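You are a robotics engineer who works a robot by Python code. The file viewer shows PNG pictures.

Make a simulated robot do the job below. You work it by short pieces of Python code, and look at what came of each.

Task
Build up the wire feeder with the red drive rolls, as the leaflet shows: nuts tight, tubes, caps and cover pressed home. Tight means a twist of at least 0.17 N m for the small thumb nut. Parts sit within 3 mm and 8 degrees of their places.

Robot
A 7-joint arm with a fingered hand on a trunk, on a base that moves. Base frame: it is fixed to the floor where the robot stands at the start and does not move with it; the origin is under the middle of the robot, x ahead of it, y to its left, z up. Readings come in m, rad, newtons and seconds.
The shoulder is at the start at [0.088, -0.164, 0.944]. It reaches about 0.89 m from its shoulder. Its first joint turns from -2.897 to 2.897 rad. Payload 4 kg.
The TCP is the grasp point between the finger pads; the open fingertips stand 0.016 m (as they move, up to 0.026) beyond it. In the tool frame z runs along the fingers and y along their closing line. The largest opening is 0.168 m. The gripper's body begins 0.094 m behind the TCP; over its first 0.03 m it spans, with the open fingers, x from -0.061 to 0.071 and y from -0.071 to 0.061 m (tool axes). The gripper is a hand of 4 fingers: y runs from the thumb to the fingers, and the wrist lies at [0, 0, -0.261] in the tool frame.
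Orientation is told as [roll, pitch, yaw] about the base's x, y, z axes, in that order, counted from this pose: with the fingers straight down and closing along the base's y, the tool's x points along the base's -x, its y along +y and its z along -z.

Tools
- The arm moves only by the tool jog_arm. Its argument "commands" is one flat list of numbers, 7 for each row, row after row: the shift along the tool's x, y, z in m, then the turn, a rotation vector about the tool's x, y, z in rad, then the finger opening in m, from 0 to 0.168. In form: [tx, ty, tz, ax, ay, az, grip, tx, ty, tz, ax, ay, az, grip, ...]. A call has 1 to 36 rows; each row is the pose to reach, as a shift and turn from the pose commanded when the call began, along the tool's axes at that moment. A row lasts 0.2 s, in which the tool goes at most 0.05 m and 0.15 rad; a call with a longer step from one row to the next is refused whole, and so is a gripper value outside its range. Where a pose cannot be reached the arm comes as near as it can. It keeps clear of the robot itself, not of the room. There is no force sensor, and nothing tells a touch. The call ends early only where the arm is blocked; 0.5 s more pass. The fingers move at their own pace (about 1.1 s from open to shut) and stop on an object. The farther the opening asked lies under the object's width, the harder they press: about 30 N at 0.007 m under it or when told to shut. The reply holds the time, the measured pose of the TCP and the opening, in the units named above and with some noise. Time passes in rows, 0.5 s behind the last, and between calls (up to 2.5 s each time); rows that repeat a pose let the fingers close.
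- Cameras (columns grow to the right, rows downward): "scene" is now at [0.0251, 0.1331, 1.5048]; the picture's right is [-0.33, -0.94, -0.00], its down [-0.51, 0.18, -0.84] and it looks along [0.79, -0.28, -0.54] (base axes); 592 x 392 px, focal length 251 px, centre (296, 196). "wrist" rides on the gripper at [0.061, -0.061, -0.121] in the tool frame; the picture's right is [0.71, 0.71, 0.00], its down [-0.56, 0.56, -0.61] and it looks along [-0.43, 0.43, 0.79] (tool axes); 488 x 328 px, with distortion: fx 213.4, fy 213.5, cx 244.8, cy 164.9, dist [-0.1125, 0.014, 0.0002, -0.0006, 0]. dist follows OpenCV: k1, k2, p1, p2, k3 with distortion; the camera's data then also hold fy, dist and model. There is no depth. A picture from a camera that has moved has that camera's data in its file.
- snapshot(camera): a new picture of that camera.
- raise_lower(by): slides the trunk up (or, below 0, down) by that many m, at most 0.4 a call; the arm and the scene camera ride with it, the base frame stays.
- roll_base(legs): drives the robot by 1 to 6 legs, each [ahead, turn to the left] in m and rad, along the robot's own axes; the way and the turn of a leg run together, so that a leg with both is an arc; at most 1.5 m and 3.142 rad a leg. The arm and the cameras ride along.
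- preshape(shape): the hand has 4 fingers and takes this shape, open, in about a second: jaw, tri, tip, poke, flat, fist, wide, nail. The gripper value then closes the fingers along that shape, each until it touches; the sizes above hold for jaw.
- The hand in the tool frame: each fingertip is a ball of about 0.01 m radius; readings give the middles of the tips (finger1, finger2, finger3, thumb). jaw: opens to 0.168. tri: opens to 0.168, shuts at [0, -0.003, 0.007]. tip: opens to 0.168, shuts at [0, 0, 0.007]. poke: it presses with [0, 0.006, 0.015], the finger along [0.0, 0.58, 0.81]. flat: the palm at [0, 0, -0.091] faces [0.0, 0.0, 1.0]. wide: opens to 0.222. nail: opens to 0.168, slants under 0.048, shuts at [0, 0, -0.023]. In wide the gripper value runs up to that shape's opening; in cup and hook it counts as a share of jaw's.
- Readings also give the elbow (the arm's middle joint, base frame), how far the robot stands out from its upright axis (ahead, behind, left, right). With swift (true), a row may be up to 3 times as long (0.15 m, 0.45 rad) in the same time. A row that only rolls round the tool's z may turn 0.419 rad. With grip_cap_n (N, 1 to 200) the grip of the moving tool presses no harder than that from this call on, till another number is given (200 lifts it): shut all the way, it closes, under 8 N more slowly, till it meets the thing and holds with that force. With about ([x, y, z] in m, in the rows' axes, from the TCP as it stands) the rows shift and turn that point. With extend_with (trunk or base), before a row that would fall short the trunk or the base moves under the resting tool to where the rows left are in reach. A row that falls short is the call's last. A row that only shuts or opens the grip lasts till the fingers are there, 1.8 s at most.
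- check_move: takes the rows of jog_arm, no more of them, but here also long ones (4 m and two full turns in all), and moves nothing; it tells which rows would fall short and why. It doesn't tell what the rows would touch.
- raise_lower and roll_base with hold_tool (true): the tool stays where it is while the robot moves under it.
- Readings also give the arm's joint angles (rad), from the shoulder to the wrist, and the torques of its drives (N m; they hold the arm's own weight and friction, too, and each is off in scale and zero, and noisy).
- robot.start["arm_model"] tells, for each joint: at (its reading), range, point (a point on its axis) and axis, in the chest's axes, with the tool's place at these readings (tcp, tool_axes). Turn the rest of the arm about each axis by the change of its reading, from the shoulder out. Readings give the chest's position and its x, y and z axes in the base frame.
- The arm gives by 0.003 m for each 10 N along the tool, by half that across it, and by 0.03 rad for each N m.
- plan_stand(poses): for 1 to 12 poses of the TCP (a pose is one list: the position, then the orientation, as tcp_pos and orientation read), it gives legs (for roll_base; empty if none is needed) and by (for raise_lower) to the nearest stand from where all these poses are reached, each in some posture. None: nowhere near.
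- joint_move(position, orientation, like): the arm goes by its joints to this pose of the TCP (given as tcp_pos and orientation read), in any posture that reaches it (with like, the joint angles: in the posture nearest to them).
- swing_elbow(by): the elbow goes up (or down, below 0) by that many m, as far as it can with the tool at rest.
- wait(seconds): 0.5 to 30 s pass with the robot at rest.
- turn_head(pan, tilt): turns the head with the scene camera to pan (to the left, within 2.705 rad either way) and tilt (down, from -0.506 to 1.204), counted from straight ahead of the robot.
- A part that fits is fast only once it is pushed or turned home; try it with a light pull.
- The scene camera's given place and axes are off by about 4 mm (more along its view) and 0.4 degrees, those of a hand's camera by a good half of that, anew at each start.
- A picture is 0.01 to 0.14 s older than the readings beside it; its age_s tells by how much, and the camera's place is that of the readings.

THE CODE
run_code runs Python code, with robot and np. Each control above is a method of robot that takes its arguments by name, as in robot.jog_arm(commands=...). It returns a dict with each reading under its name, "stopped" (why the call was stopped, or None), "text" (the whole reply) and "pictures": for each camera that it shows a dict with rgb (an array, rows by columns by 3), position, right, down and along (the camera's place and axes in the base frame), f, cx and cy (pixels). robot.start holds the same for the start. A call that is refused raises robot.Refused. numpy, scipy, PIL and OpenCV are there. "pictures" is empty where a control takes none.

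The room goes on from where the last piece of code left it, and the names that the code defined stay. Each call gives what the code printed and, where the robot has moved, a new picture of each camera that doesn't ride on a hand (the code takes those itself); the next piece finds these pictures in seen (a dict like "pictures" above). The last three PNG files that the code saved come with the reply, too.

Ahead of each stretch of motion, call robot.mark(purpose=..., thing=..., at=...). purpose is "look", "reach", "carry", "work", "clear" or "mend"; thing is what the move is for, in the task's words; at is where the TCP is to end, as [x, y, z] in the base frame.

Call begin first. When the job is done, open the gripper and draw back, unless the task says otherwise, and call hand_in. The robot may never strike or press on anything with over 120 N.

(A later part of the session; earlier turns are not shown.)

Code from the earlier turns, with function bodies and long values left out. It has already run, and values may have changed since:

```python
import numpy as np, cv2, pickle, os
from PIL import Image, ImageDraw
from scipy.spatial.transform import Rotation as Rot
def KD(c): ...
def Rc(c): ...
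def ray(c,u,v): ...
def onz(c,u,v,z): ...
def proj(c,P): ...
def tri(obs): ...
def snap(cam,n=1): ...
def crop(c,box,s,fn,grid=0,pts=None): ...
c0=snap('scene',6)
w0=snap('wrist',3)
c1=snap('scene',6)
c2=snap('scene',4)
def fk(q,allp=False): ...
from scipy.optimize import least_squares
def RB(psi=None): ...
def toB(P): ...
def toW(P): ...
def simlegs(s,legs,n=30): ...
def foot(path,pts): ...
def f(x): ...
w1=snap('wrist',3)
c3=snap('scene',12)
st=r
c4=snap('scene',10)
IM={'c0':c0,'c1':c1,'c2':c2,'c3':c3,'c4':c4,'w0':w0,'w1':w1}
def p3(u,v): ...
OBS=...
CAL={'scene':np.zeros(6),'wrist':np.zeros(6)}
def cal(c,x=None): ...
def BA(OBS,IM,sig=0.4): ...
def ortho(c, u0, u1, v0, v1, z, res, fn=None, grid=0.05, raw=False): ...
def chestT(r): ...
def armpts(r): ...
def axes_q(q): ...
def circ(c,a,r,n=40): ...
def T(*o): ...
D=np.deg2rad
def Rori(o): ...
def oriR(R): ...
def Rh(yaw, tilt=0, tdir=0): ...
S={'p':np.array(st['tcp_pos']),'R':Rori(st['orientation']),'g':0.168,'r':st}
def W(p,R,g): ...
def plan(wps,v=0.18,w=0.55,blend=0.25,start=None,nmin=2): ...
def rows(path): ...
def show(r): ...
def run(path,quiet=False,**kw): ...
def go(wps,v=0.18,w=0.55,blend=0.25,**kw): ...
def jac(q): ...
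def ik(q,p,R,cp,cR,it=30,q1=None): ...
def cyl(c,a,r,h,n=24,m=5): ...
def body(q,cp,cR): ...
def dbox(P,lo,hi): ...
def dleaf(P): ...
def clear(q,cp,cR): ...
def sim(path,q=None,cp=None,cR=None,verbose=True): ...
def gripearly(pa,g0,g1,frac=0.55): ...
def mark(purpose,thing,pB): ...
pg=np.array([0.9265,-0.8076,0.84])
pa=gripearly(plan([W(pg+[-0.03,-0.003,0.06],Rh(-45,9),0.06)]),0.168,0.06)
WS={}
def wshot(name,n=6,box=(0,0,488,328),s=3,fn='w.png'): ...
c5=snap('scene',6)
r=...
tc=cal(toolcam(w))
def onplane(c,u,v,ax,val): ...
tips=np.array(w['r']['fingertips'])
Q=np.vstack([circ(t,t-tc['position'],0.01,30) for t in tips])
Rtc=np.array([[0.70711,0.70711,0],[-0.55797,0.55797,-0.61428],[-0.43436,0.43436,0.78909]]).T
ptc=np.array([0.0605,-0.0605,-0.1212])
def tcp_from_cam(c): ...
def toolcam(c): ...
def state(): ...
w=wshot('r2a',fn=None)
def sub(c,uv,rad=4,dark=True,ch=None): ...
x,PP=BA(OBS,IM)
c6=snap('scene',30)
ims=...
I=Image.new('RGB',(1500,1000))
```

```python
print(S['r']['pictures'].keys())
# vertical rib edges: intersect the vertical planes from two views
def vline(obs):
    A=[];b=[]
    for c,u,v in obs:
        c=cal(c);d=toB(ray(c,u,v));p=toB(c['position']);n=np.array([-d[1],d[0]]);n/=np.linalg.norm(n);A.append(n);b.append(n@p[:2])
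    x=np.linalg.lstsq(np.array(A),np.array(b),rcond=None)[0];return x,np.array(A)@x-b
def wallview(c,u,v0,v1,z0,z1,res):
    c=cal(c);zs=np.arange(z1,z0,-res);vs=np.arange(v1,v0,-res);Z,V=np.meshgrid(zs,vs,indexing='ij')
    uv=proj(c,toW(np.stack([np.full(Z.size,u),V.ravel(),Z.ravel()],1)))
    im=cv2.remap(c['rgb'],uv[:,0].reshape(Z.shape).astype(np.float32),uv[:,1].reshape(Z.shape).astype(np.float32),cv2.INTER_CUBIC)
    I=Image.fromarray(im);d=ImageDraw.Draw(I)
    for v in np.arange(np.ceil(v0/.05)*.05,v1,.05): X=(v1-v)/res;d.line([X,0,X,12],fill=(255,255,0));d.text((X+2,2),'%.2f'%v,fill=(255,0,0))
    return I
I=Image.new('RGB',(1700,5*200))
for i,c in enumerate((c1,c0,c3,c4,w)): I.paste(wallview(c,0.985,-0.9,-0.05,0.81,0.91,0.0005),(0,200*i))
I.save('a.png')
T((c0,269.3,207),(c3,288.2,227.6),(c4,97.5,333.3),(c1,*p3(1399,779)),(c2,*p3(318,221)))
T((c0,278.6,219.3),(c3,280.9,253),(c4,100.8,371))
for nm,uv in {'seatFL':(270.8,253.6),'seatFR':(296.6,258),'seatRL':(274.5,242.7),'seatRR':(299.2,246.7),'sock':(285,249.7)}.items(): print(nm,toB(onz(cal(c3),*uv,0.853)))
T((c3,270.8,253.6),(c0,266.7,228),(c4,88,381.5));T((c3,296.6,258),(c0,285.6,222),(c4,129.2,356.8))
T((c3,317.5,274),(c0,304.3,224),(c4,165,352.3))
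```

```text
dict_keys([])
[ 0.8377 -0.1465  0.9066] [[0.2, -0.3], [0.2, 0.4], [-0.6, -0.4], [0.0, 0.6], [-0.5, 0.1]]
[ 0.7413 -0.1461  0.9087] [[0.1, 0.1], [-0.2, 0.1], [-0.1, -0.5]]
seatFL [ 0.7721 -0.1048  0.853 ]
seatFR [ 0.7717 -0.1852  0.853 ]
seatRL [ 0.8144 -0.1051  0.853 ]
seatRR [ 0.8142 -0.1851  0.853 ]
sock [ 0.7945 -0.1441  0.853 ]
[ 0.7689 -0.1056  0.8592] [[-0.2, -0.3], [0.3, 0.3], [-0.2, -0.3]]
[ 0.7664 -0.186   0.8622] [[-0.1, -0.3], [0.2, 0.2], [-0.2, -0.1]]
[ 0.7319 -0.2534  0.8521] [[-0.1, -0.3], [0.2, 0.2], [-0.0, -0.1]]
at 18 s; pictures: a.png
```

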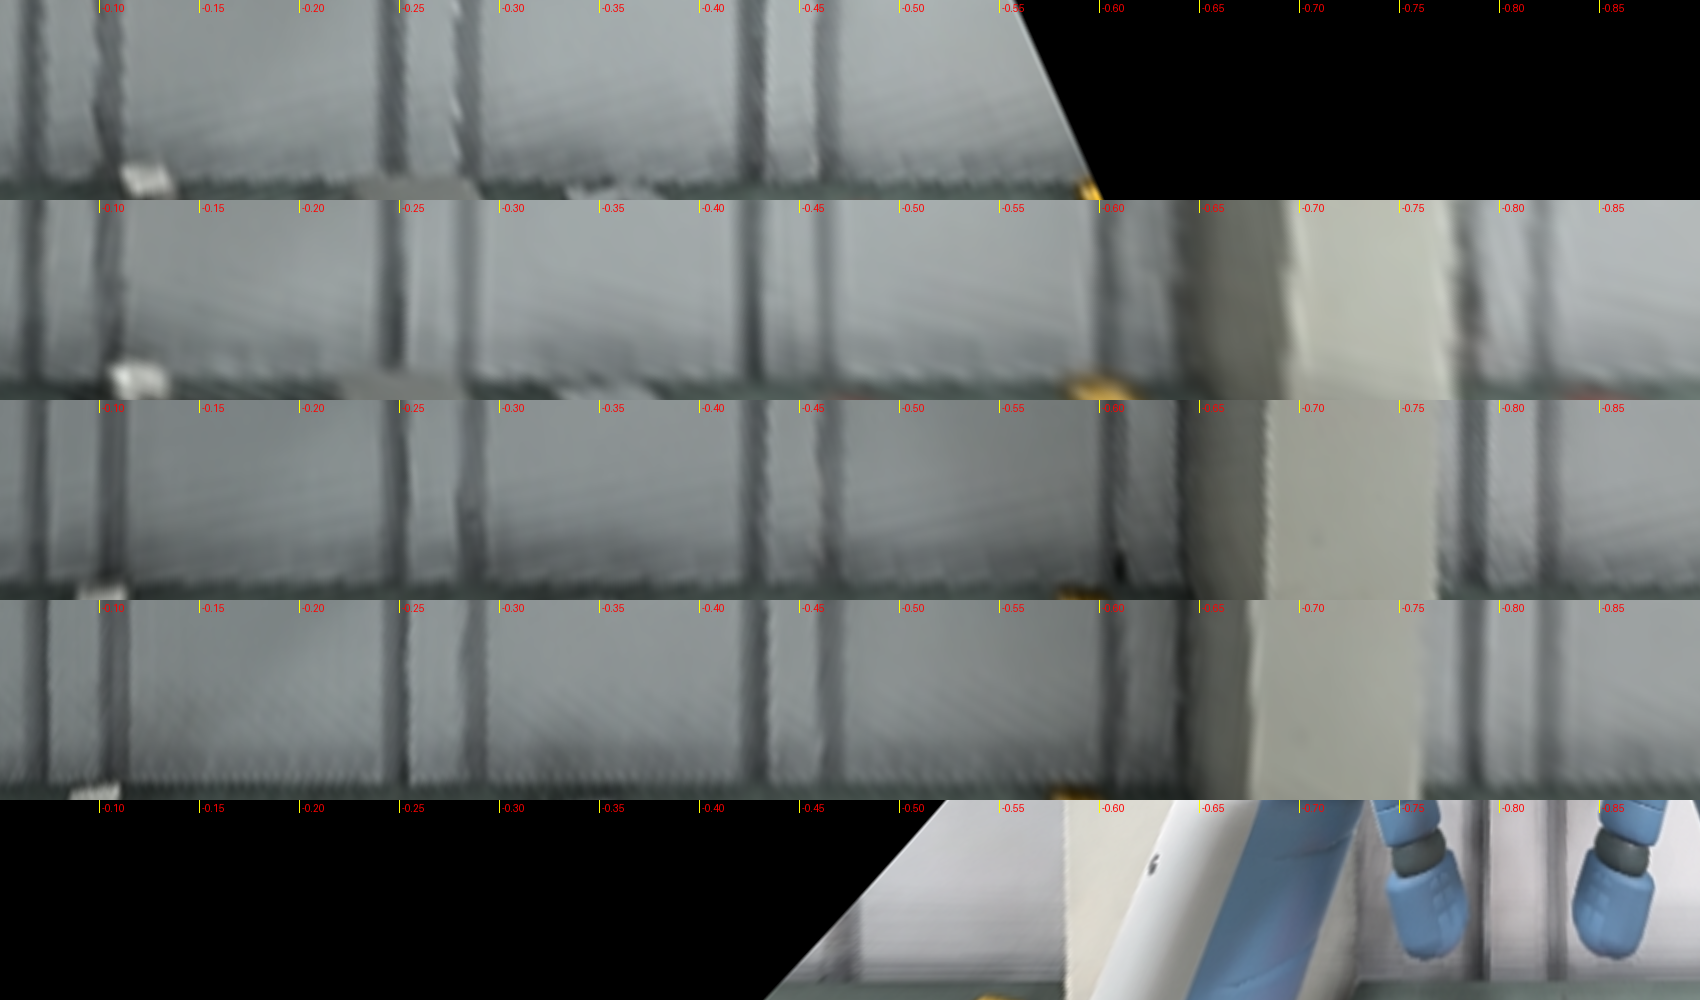

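```python
def resync(k=1.0):
    p,R=tcp_from_cam(robot.snapshot(camera='wrist')['pictures']['wrist'])
    S['p']=S['p']+k*(p-S['p']);S['R']=Rot.from_rotvec(k*Rot.from_matrix(R@S['R'].T).as_rotvec()).as_matrix()@S['R']
resync(0.5)
def tcpfor(ball,R): return np.array(ball)-toB(R[:,2])*0.0069
Rg=Rh(-46.5,8,6)
pg=tcpfor([0.9265,-0.807,0.8365],Rg)
pa=plan([W(pg+[-0.004,0,0.022],Rg,0.052),W(pg,Rg,0.052)],v=0.08)
sim(pa)
mark('reach','red drive roll',pg)
r=run(pa);state()
w=wshot('r2b',box=(150,70,340,230),s=8)
ortho(w,0.88,0.98,-0.86,-0.76,0.835,0.0001,'a.png',0.01);
```

```text
n 7 q [ 0.8846 -0.3344  0.6987  1.3504 -0.1512  0.9759 -1.1754] e 0.0 {'wall': (0.021, 'palm', 6), 'column': (0.0292, 'palm', 5), 'bench': (0.0337, 'j2', 6)}
t 19.6 tcpB [ 0.9258 -0.8076  0.844 ] err [ 0.2119 -0.4732  0.6672] rot [-0.9321 -2.1857 -2.1224] w 0.0526 stop None
  q [0.88, -0.33, 0.691, 1.363, -0.145, 0.969, -1.178] tau [0.19, 0.18, -10.44, -8.73, -0.07, -0.13, -0.07] chest z 1.0234
  tips [[0.0362, 0.0004, 0.0061], [0.0002, 0.0358, 0.006], [-0.0362, -0.0002, 0.0067], [0.0007, -0.0361, 0.0066]]
settled [ 0.9253 -0.8074  0.8439] err mm [-0.2261 -0.3329  0.5584] rot mrad [-3.7661 -1.0172  0.3407]
at 20 s; pictures: scene, w.png, a.png
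```

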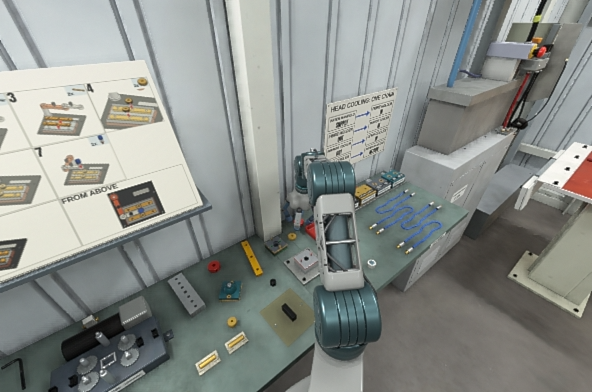

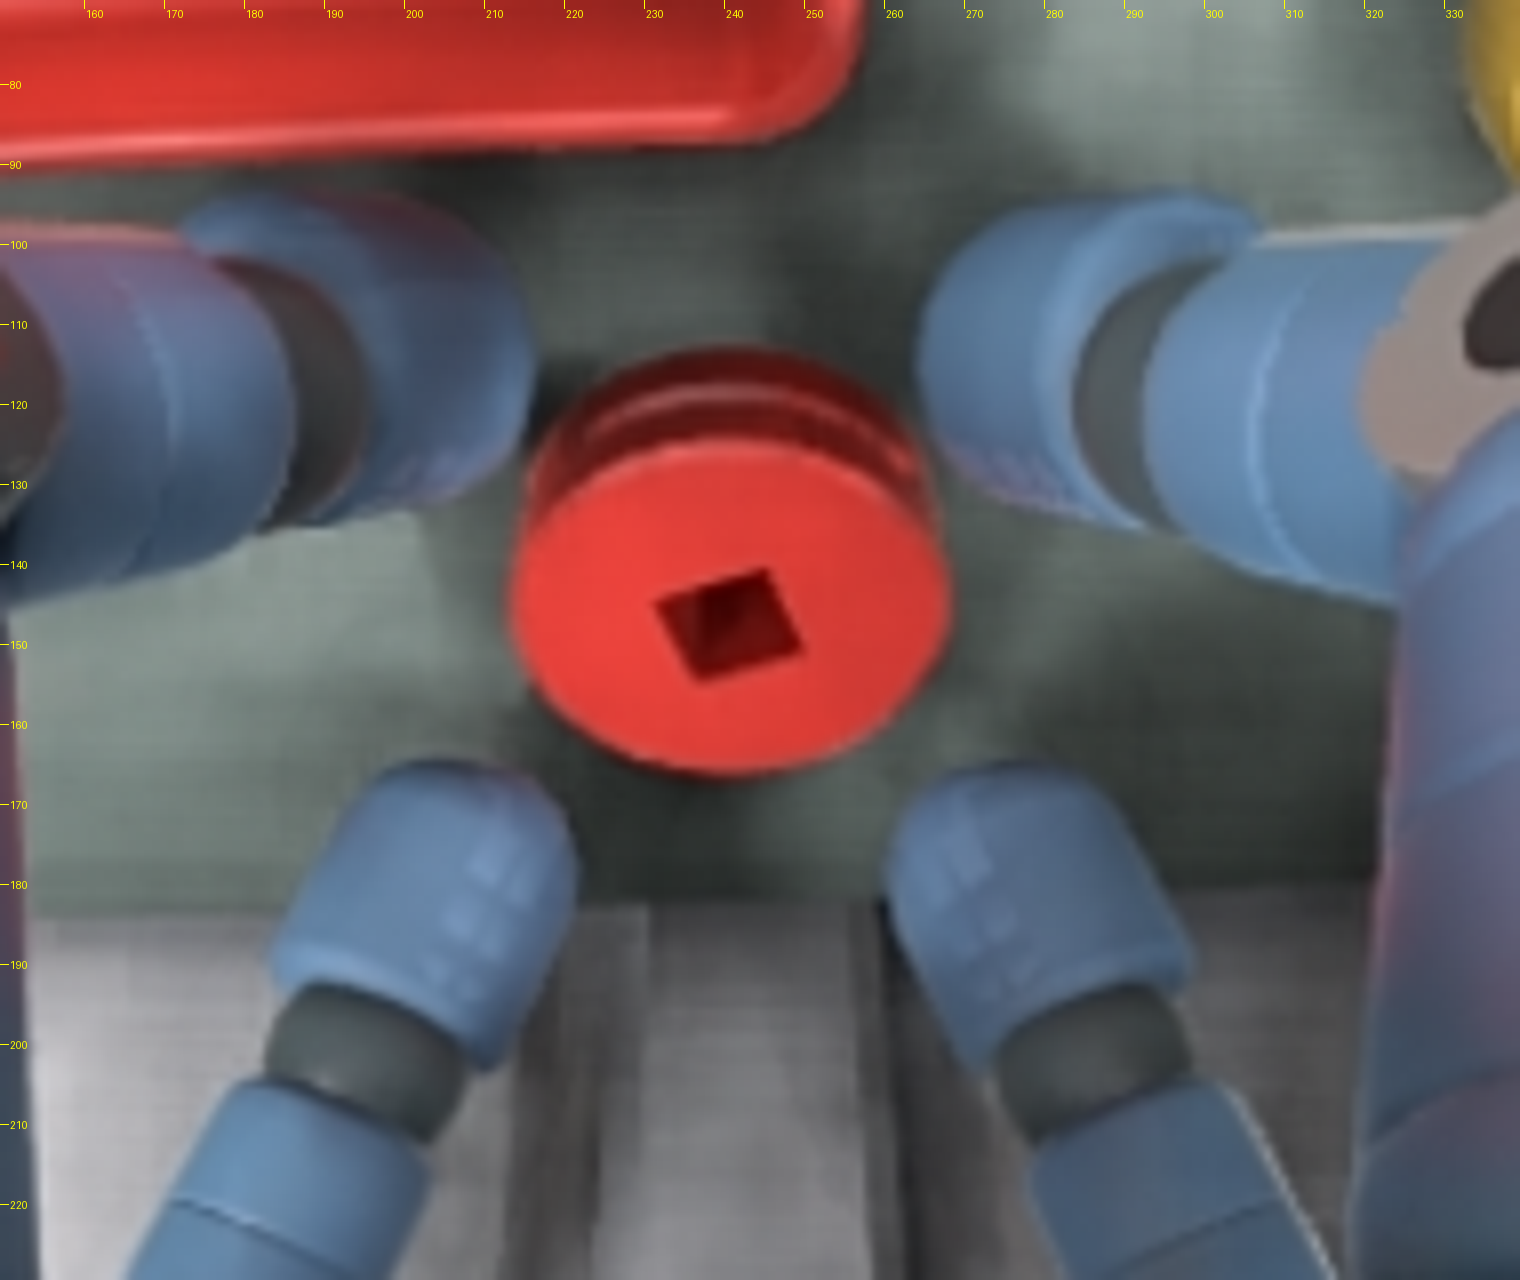

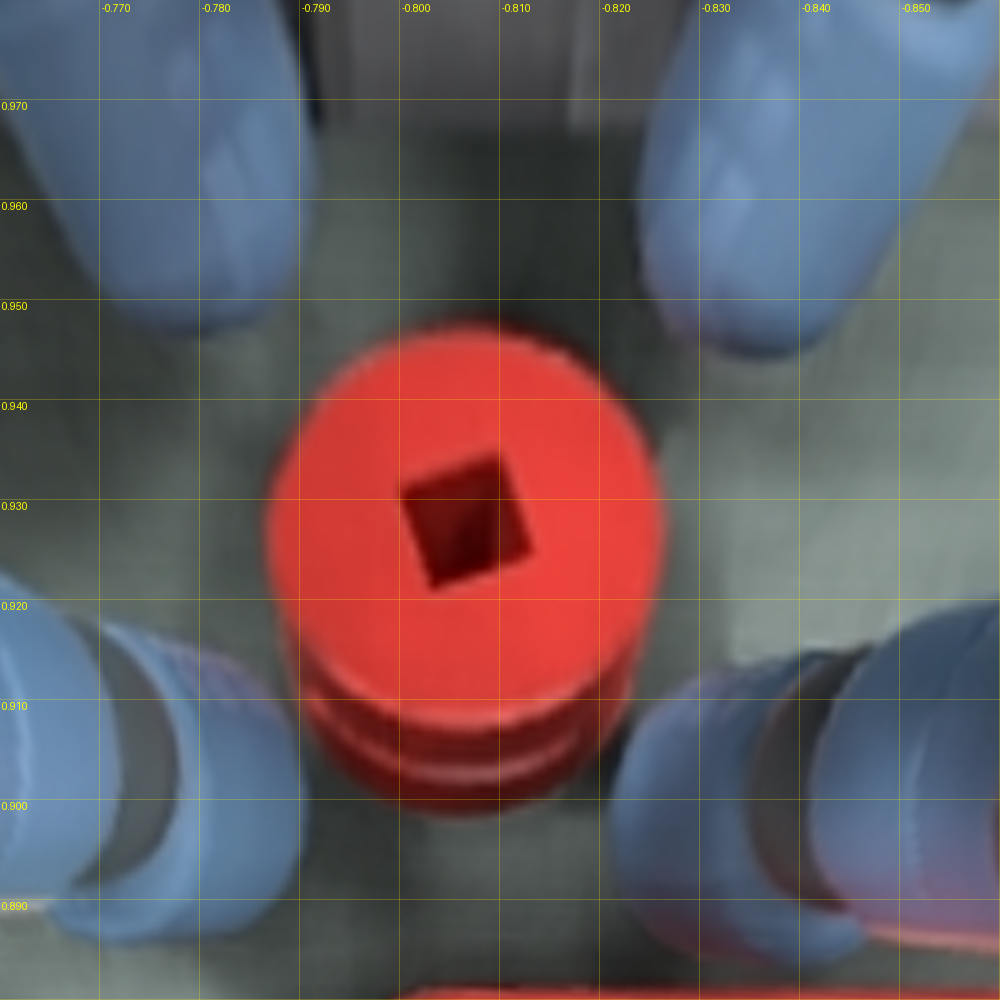

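```python
def cur(): return toB(S['p'])
def hold(n,g=None): return [(S['p'],S['R'],S['g'] if g is None else g)]*n
p1=cur()+[0.001,0.0005,-0.0028]
mark('reach','red drive roll',p1)
r=run([W(p1,Rg,0.052),W(p1,Rg,0.047),W(p1,Rg,0.0)],grip_cap_n=10)
wa=wshot('r2c',box=(180,95,300,195),s=8,fn='a.png')
mark('carry','red drive roll',p1+[-0.01,0,0.03])
r=go([W(p1+[0,0,0.008],Rg,0),W(p1+[-0.012,0,0.035],Rg,0)],v=0.06)
w=wshot('r2d',box=(180,95,300,195),s=8)
```

```text
t 21.1 tcpB [ 0.9262 -0.8075  0.843 ] err [-0.3789 -0.9228  2.4672] rot [-2.3908 -3.5539 -2.1214] w 0.0334 stop None
  q [0.876, -0.328, 0.698, 1.358, -0.145, 0.967, -1.178] tau [-0.09, -0.23, -10.53, -8.07, -0.09, -0.27, -0.04] chest z 1.0234
  tips [[0.029, 0.0005, 0.0067], [0.0001, 0.0268, 0.007], [-0.026, 0.0002, 0.0068], [-0.0006, -0.027, 0.0066]]
t 22.7 tcpB [ 0.9141 -0.8058  0.8746] err [-0.463   0.7665 -0.9328] rot [-2.3908 -3.5539 -2.1214] w 0.0332 stop None
  q [0.887, -0.326, 0.609, 1.382, -0.162, 1.03, -1.171] tau [0.34, -0.05, -10.47, -8.89, -0.09, -0.3, -0.05] chest z 1.0234
  tips [[0.0272, -0.0007, 0.0068], [-0.0001, 0.0257, 0.0078], [-0.0249, -0.0007, 0.0056], [0.0006, -0.0262, 0.0072]]
at 23 s; pictures: scene, a.png, w.png
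```

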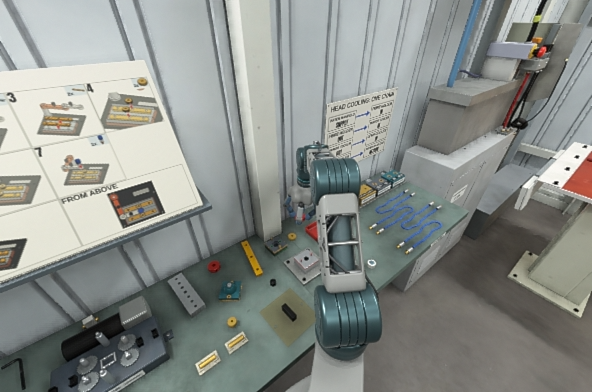

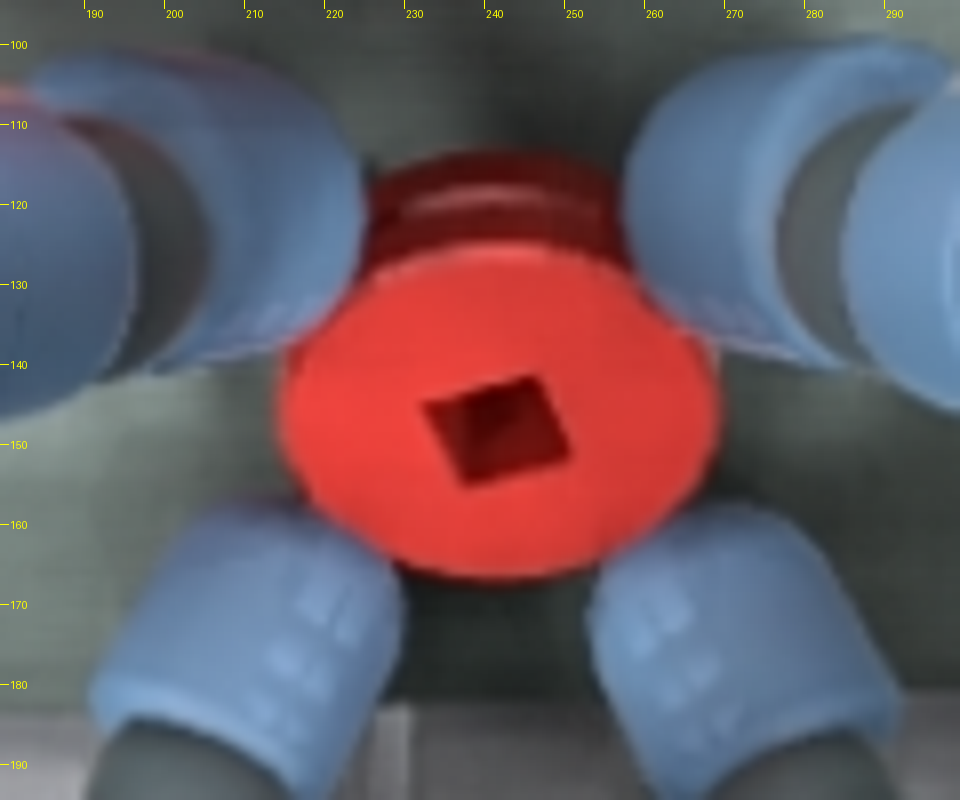

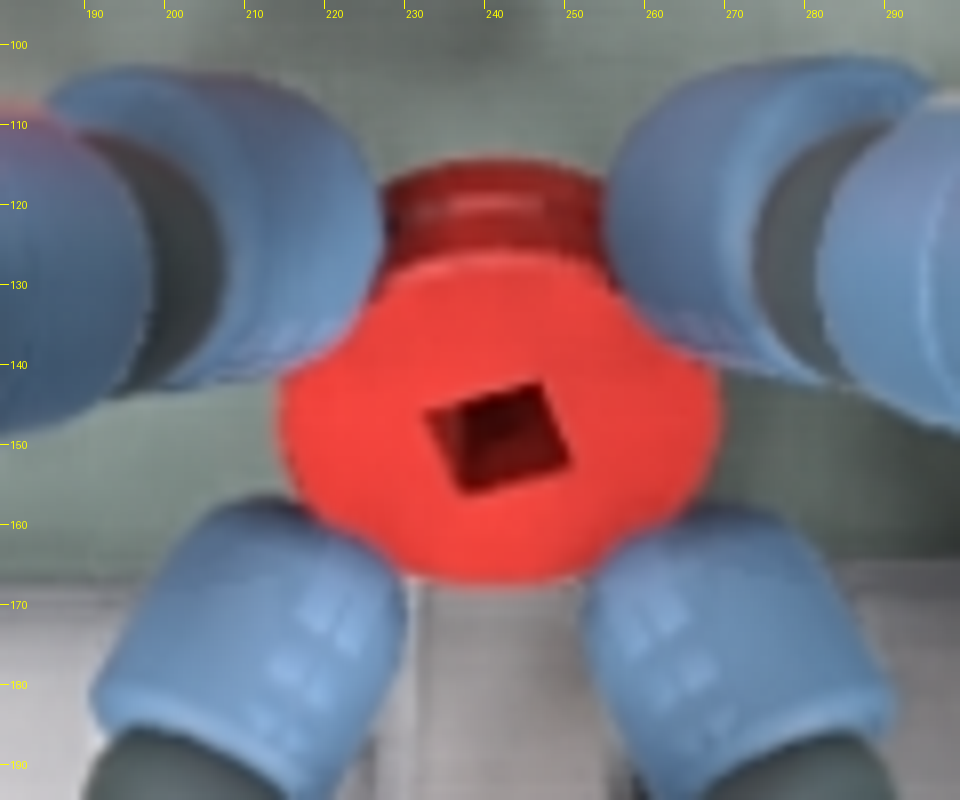

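```python
from scipy.ndimage import map_coordinates
def samp(img,uv): return np.stack([map_coordinates(img[...,k].astype(float),[uv[...,1],uv[...,0]],order=3,mode='nearest') for k in range(3)],-1)
def isblue(col): return (col[...,2]>col[...,0]*1.18+4)&(col[...,2]>col[...,1]*1.05)
def edgefit(c,model,x0,sig,feat,rng=(3,2,1.3),verbose=True,minstr=6,excl=isblue):
    # model(x)-> (P Nx3, T Nx3 tangents, sign N); feat(rgb)-> scalar; sign: expected sign of d feat along the picture normal (0 any)
    x=np.array(x0,float);x0=x.copy();sig=np.array(sig,float)
    sub_=c['rgb']
    for R_ in rng:
        P,O,sg=model(x);uv=proj(c,P[:,0]);t=proj(c,P[:,0]+P[:,1]*1e-4)-uv;t/=np.linalg.norm(t,axis=1)[:,None]
        n=np.stack([-t[:,1],t[:,0]],1);o=proj(c,P[:,0]+O*1e-4)-uv;n*=np.sign((n*o).sum(1))[:,None]
        s=np.arange(-R_-1,R_+1.01,0.1);col=samp(sub_,uv[:,None]+s[None,:,None]*n[:,None]);F=feat(col)
        G=(F[:,10:]-F[:,:-10]);sm=s[5:-5];G=np.where(sg[:,None]==0,np.abs(G),G*sg[:,None])
        k=G.argmax(1);ok=(k>2)&(k<len(sm)-3)&(G.max(1)>minstr)
        if excl is not None: ok&=~excl(col).any(1)
        E=uv+sm[k][:,None]*n
        def res(y): return np.r_[((proj(c,model(y)[0][:,0])-E)*n).sum(1)[ok]/0.25,(y-x0)/sig]
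        o=least_squares(res,x,loss='soft_l1',x_scale=sig);x=o.x
    if verbose: print('pts',ok.sum(),'/',len(ok),'rms',round(float(np.sqrt(np.mean(o.fun[:-len(x)]**2))*0.25),2))
    return x,E[ok]
def ring(r,z,a0=0,a1=360,n=48,out=1):
    a=D(np.linspace(a0,a1,n,endpoint=False));e=np.stack([np.cos(a),np.sin(a),0*a],1);t=np.stack([-np.sin(a),np.cos(a),0*a],1)
    return np.stack([e*r+[0,0,z],t],1),e*out
def square(s,z,ang,n=5):
    P=[];O=[]
    for k in range(4):
        a=ang+k*np.pi/2;e=np.array([np.cos(a),np.sin(a),0]);t=np.array([-e[1],e[0],0])
        for f in np.linspace(-.3,.3,n):P.append([e*s/2+t*s*f+[0,0,z],t]);O.append(e)
    return np.array(P),np.array(O)
def place(parts,p,R):
    P=np.concatenate([x[0] for x in parts]);O=np.concatenate([x[1] for x in parts]);sg=np.concatenate([np.full(len(x[0]),x[2]) for x in parts])
    return np.stack([P[:,0]@R.T+p,P[:,1]@R.T],1),O@R.T,sg
def redmodel(c):
    def m(x):
        R=RB()@Rot.from_rotvec([x[3],x[4],0]).as_matrix();d=toB(c['position'])-x[:3];az=np.rad2deg(np.arctan2(d[1],d[0]))
        return place([(*ring(0.020,0,az+75,az+285,40),-1),(*ring(0.020,-x[7],az-55,az+55,20),-1),(*square(x[6],0,x[5]),1)],toW(x[:3]),R)
    return m
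redf=lambda col: col[...,0]-0.5*(col[...,1]+col[...,2])*0.8
def fitred(c,p0,ang,tsig=0.05,fn=None,thick=(0.014,0.0003)):
    cc=cal(c);x,E=edgefit(cc,redmodel(cc),list(p0)+[0,0,D(ang),0.0106,thick[0]],[.005,.005,.005,tsig,tsig,.3,.0005,thick[1]],redf,(4,2.5,1.5,1.5))
    p,R=tcp_from_cam(c);print('top',x[:3],'tilt',np.rad2deg(x[3:5]).round(1),'ang',np.rad2deg(x[5]).round(1),x[6:],'in tool',R.T@(toW(x[:3])-p))
    if fn:
        u,v=E.mean(0).astype(int);crop(c,(u-50,v-45,u+50,v+45),10,fn,10,E)
    return x
fitred(WS['r2a'],[0.927,-0.807,0.8345],19,0.001,thick=(0.014,0.002));fitred(WS['r2b'],[0.927,-0.807,0.8345],19,0.001,thick=(0.014,0.002));fitred(WS['r2b'],[0.927,-0.807,0.8345],19,0.1)
fitred(WS['r2c'],[0.927,-0.807,0.8345],19,0.1)
for k in('r2b','r2c','r2d'):print(toB(tcp_from_cam(WS[k])[0]))
xr=fitred(WS['r2d'],[0.916,-0.806,0.866],19,0.1,'a.png')
```

```text
pts 80 / 80 rms 0.33
top [ 0.9325 -0.8069  0.828 ] tilt [0. 0.] ang 19.3 [0.0109 0.0139] in tool [-0.0157  0.0198  0.0766]
pts 80 / 80 rms 0.31
top [ 0.9302 -0.8067  0.8321] tilt [-0.  0.] ang 19.2 [0.0111 0.0156] in tool [-0.0017  0.0027  0.0124]
pts 80 / 80 rms 0.27
top [ 0.9292 -0.8066  0.8334] tilt [-0.2  1.9] ang 18.3 [0.0111 0.015 ] in tool [-0.0011  0.0023  0.011 ]
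pts 58 / 80 rms 0.19
top [ 0.9303 -0.8053  0.8312] tilt [0.2 1.4] ang 18.2 [0.0111 0.0154] in tool [-0.0003  0.0026  0.0095]
[ 0.9253 -0.8074  0.8439]
[ 0.9269 -0.807   0.8403]
[ 0.9141 -0.806   0.8752]
pts 55 / 80 rms 0.21
top [ 0.9179 -0.8043  0.8668] tilt [-0.6  1.1] ang 16.6 [0.011  0.0149] in tool [-0.0006  0.0029  0.0089]
at 23 s; pictures: a.png
```

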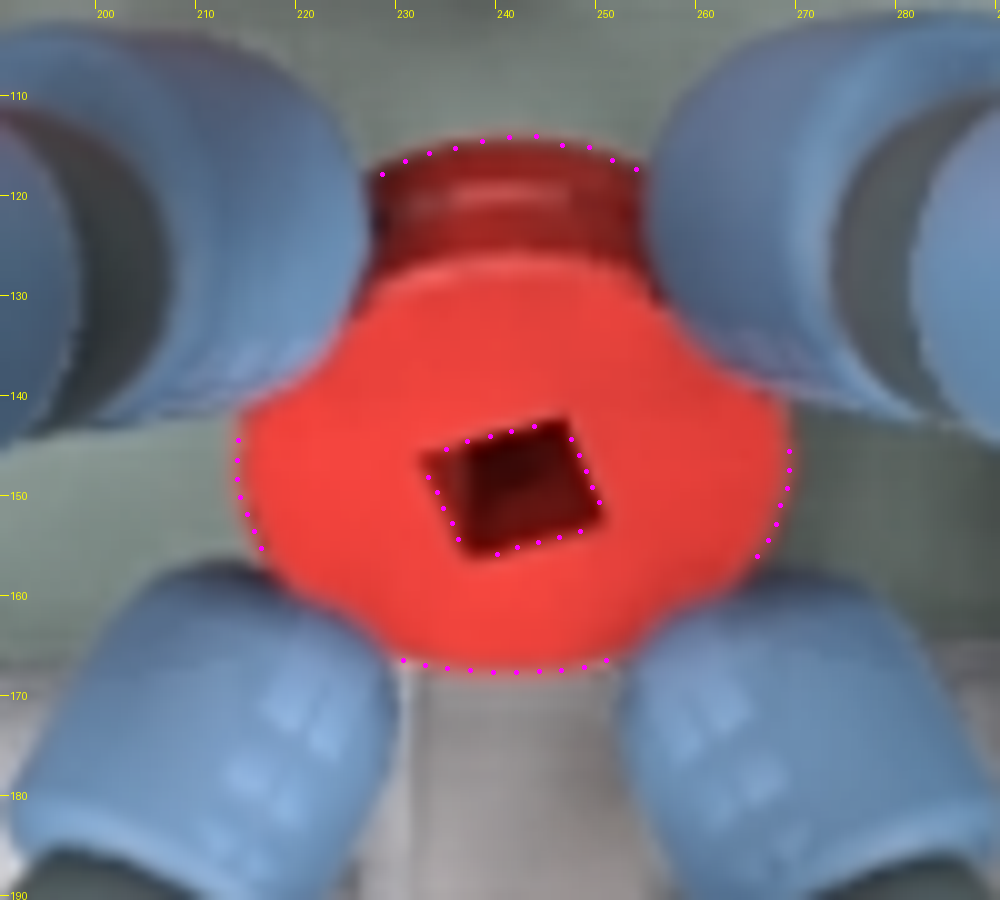

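```python
def shiftpx(a,b,box):
    A=cv2.cvtColor(a['rgb'],cv2.COLOR_RGB2GRAY).astype(np.float32);B=cv2.cvtColor(b['rgb'],cv2.COLOR_RGB2GRAY).astype(np.float32)
    x0,y0,x1,y1=box;M=np.array([[1,0,x0],[0,1,y0]],np.float32)
    _,M=cv2.findTransformECC(A[y0:y1,x0:x1],B,M,cv2.MOTION_TRANSLATION,(3,100,1e-6),None,3);return M[:,2]-[x0,y0]
prev=WS['r2d']
for i in range(2):
    r=robot.wait(seconds=0.5);S['r']=r;show(r);state()
    c=wshot('t%d'%i,fn=None);print('bg shift',shiftpx(prev,c,(230,20,380,85)),'hole',shiftpx(prev,c,(228,136,256,160)),c['age_s']);prev=c
```

```text
t 23.2 tcpB [ 0.9142 -0.8059  0.8747] err [-0.376   0.655  -0.8328] rot [-0.9321 -2.1857 -2.1224] w 0.0332 stop None
  q [0.887, -0.326, 0.611, 1.381, -0.162, 1.031, -1.171] tau [-0.48, 0.24, -10.62, -9.33, -0.23, -0.14, 0.01] chest z 1.0234
  tips [[0.0272, -0.0007, 0.0068], [-0.0001, 0.0257, 0.0078], [-0.0249, -0.0007, 0.0056], [0.0006, -0.0262, 0.0072]]
settled [ 0.9141 -0.8061  0.8752] err mm [-0.4881  0.5193 -0.3023] rot mrad [-2.3648 -1.4127 -2.5317]
bg shift [0.1702 0.7797] hole [ 0.0041 -0.0063] 0.111
t 23.7 tcpB [ 0.9142 -0.8059  0.8749] err [-0.376   0.655  -0.6328] rot [-0.9321 -2.1857 -2.1224] w 0.0332 stop None
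  q [0.887, -0.325, 0.611, 1.381, -0.162, 1.031, -1.171] tau [-0.06, -0.11, -10.71, -9.02, -0.1, -0.2, -0.03] chest z 1.0234
  tips [[0.0272, -0.0007, 0.0068], [-0.0001, 0.0257, 0.0078], [-0.0249, -0.0007, 0.0056], [0.0006, -0.0262, 0.0072]]
settled [ 0.9142 -0.8061  0.8754] err mm [-0.3843  0.5247 -0.0982] rot mrad [-2.2818 -1.4538 -2.4463]
bg shift [ 0.034  -0.4553] hole [0.013  0.0041] 0.087
at 24 s; pictures: scene
```

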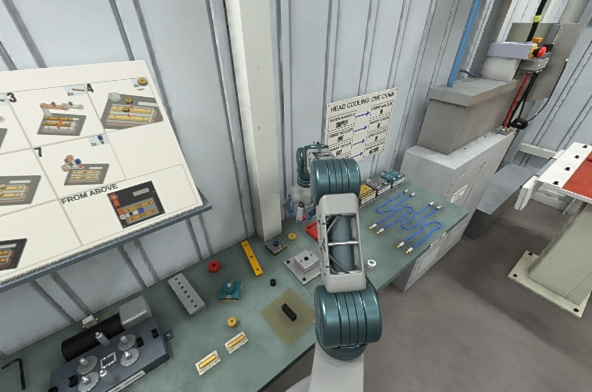

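```python
def rotz(R,deg): return Rot.from_euler('z',D(deg)).as_matrix()@R
Rp=rotz(Rg,-16.6)
pa=plan([W([0.85,-0.78,0.935],Rg,0),W([0.735,-0.58,0.95],rotz(Rg,-6),0),W([0.74,-0.19,0.95],Rp,0)],v=0.2,blend=0.35)
sim(pa)
mark('carry','red drive roll',[0.769,-0.106,0.882])
robot.turn_head(pan=0.2,tilt=0.8)
r=run(pa+[pa[-1]])
def clr():
    cp,cR=chestT(S['r']);print({o:(round(d,4),k) for o,(d,k) in clear(np.array(S['r']['joint angles']),cp,cR).items() if d<0.05})
clr()
def settle():
    S['r']=robot.wait(seconds=0.5)
state()
w=wshot('fa')
```

```text
n 22 q [-0.2216 -0.8043 -0.1111  2.0914  0.289   1.0952  0.2986] e 0.0 {'shelf': (0.0391, 'neck', 21), 'leaf': (0.0393, 'neck', 21), 'wall': (0.0333, 'palm', 0), 'column': (0.0205, 'palm', 2), 'bench': (0.0337, 'j2', 21)}
t 30.4 tcpB [ 0.7401 -0.1901  0.9503] err [ 0.1218 -0.0626  0.3   ] rot [-1.0686 -0.4904 -1.4835] w 0.0 stop None
  q [-0.171, -0.88, -0.084, 2.065, 0.295, 1.096, 0.318] tau [0.23, -0.03, -4.78, -8.12, 0.16, -0.19, -0.01] chest z 1.0231
  tips [[0.0099, 0.0006, 0.008], [-0.0001, 0.0089, 0.008], [-0.0099, 0.0001, 0.0085], [-0.0001, -0.0087, 0.0077]]
{'shelf': (0.0395, 'neck'), 'leaf': (0.0397, 'neck'), 'bench': (0.0334, 'j2')}
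settled [ 0.7398 -0.188   0.9488] err mm [-0.1773  1.9778 -1.1628] rot mrad [ 0.7689 -2.826  -0.8434]
at 30 s; pictures: scene, w.png
```

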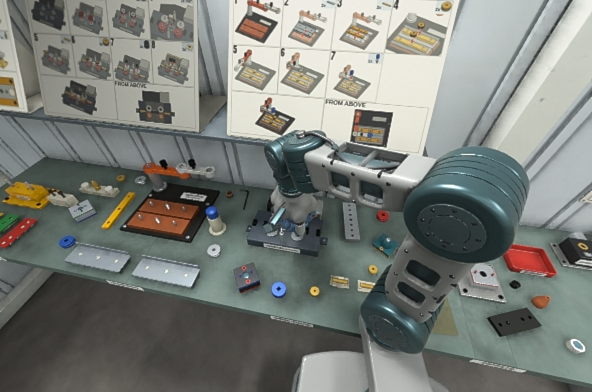

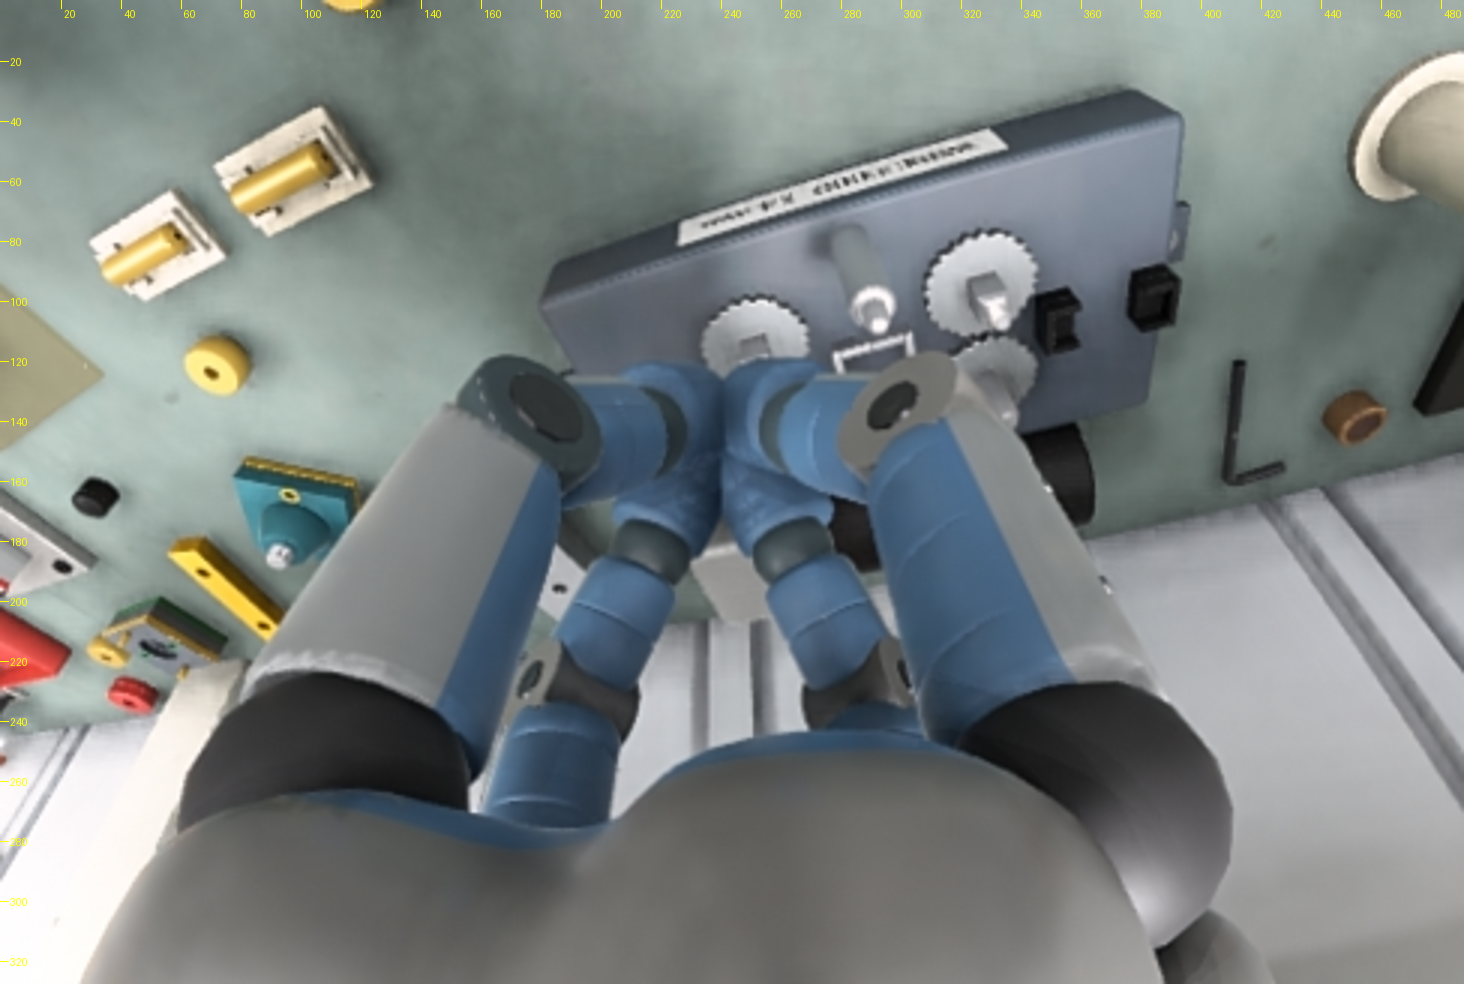

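```python
settle();state()
w=wshot('fa',box=(0,160,130,270),s=10,fn='w.png')
print(toB(onz(cal(w),*p3(133,690),0.8345)))
ortho(w,0.71,0.88,-0.27,-0.02,0.86,0.00015,'a.png',0.01);
c7=snap('scene',8);crop(c7,(340,190,592,380),6,'b.png',10);
```

```text
settled [ 0.7398 -0.1882  0.9487] err mm [-0.1937  1.8344 -1.2706] rot mrad [ 0.8979 -2.7848 -0.4208]
[ 0.9232 -0.7752  0.8345]
at 31 s; pictures: scene, w.png, a.png, b.png
```

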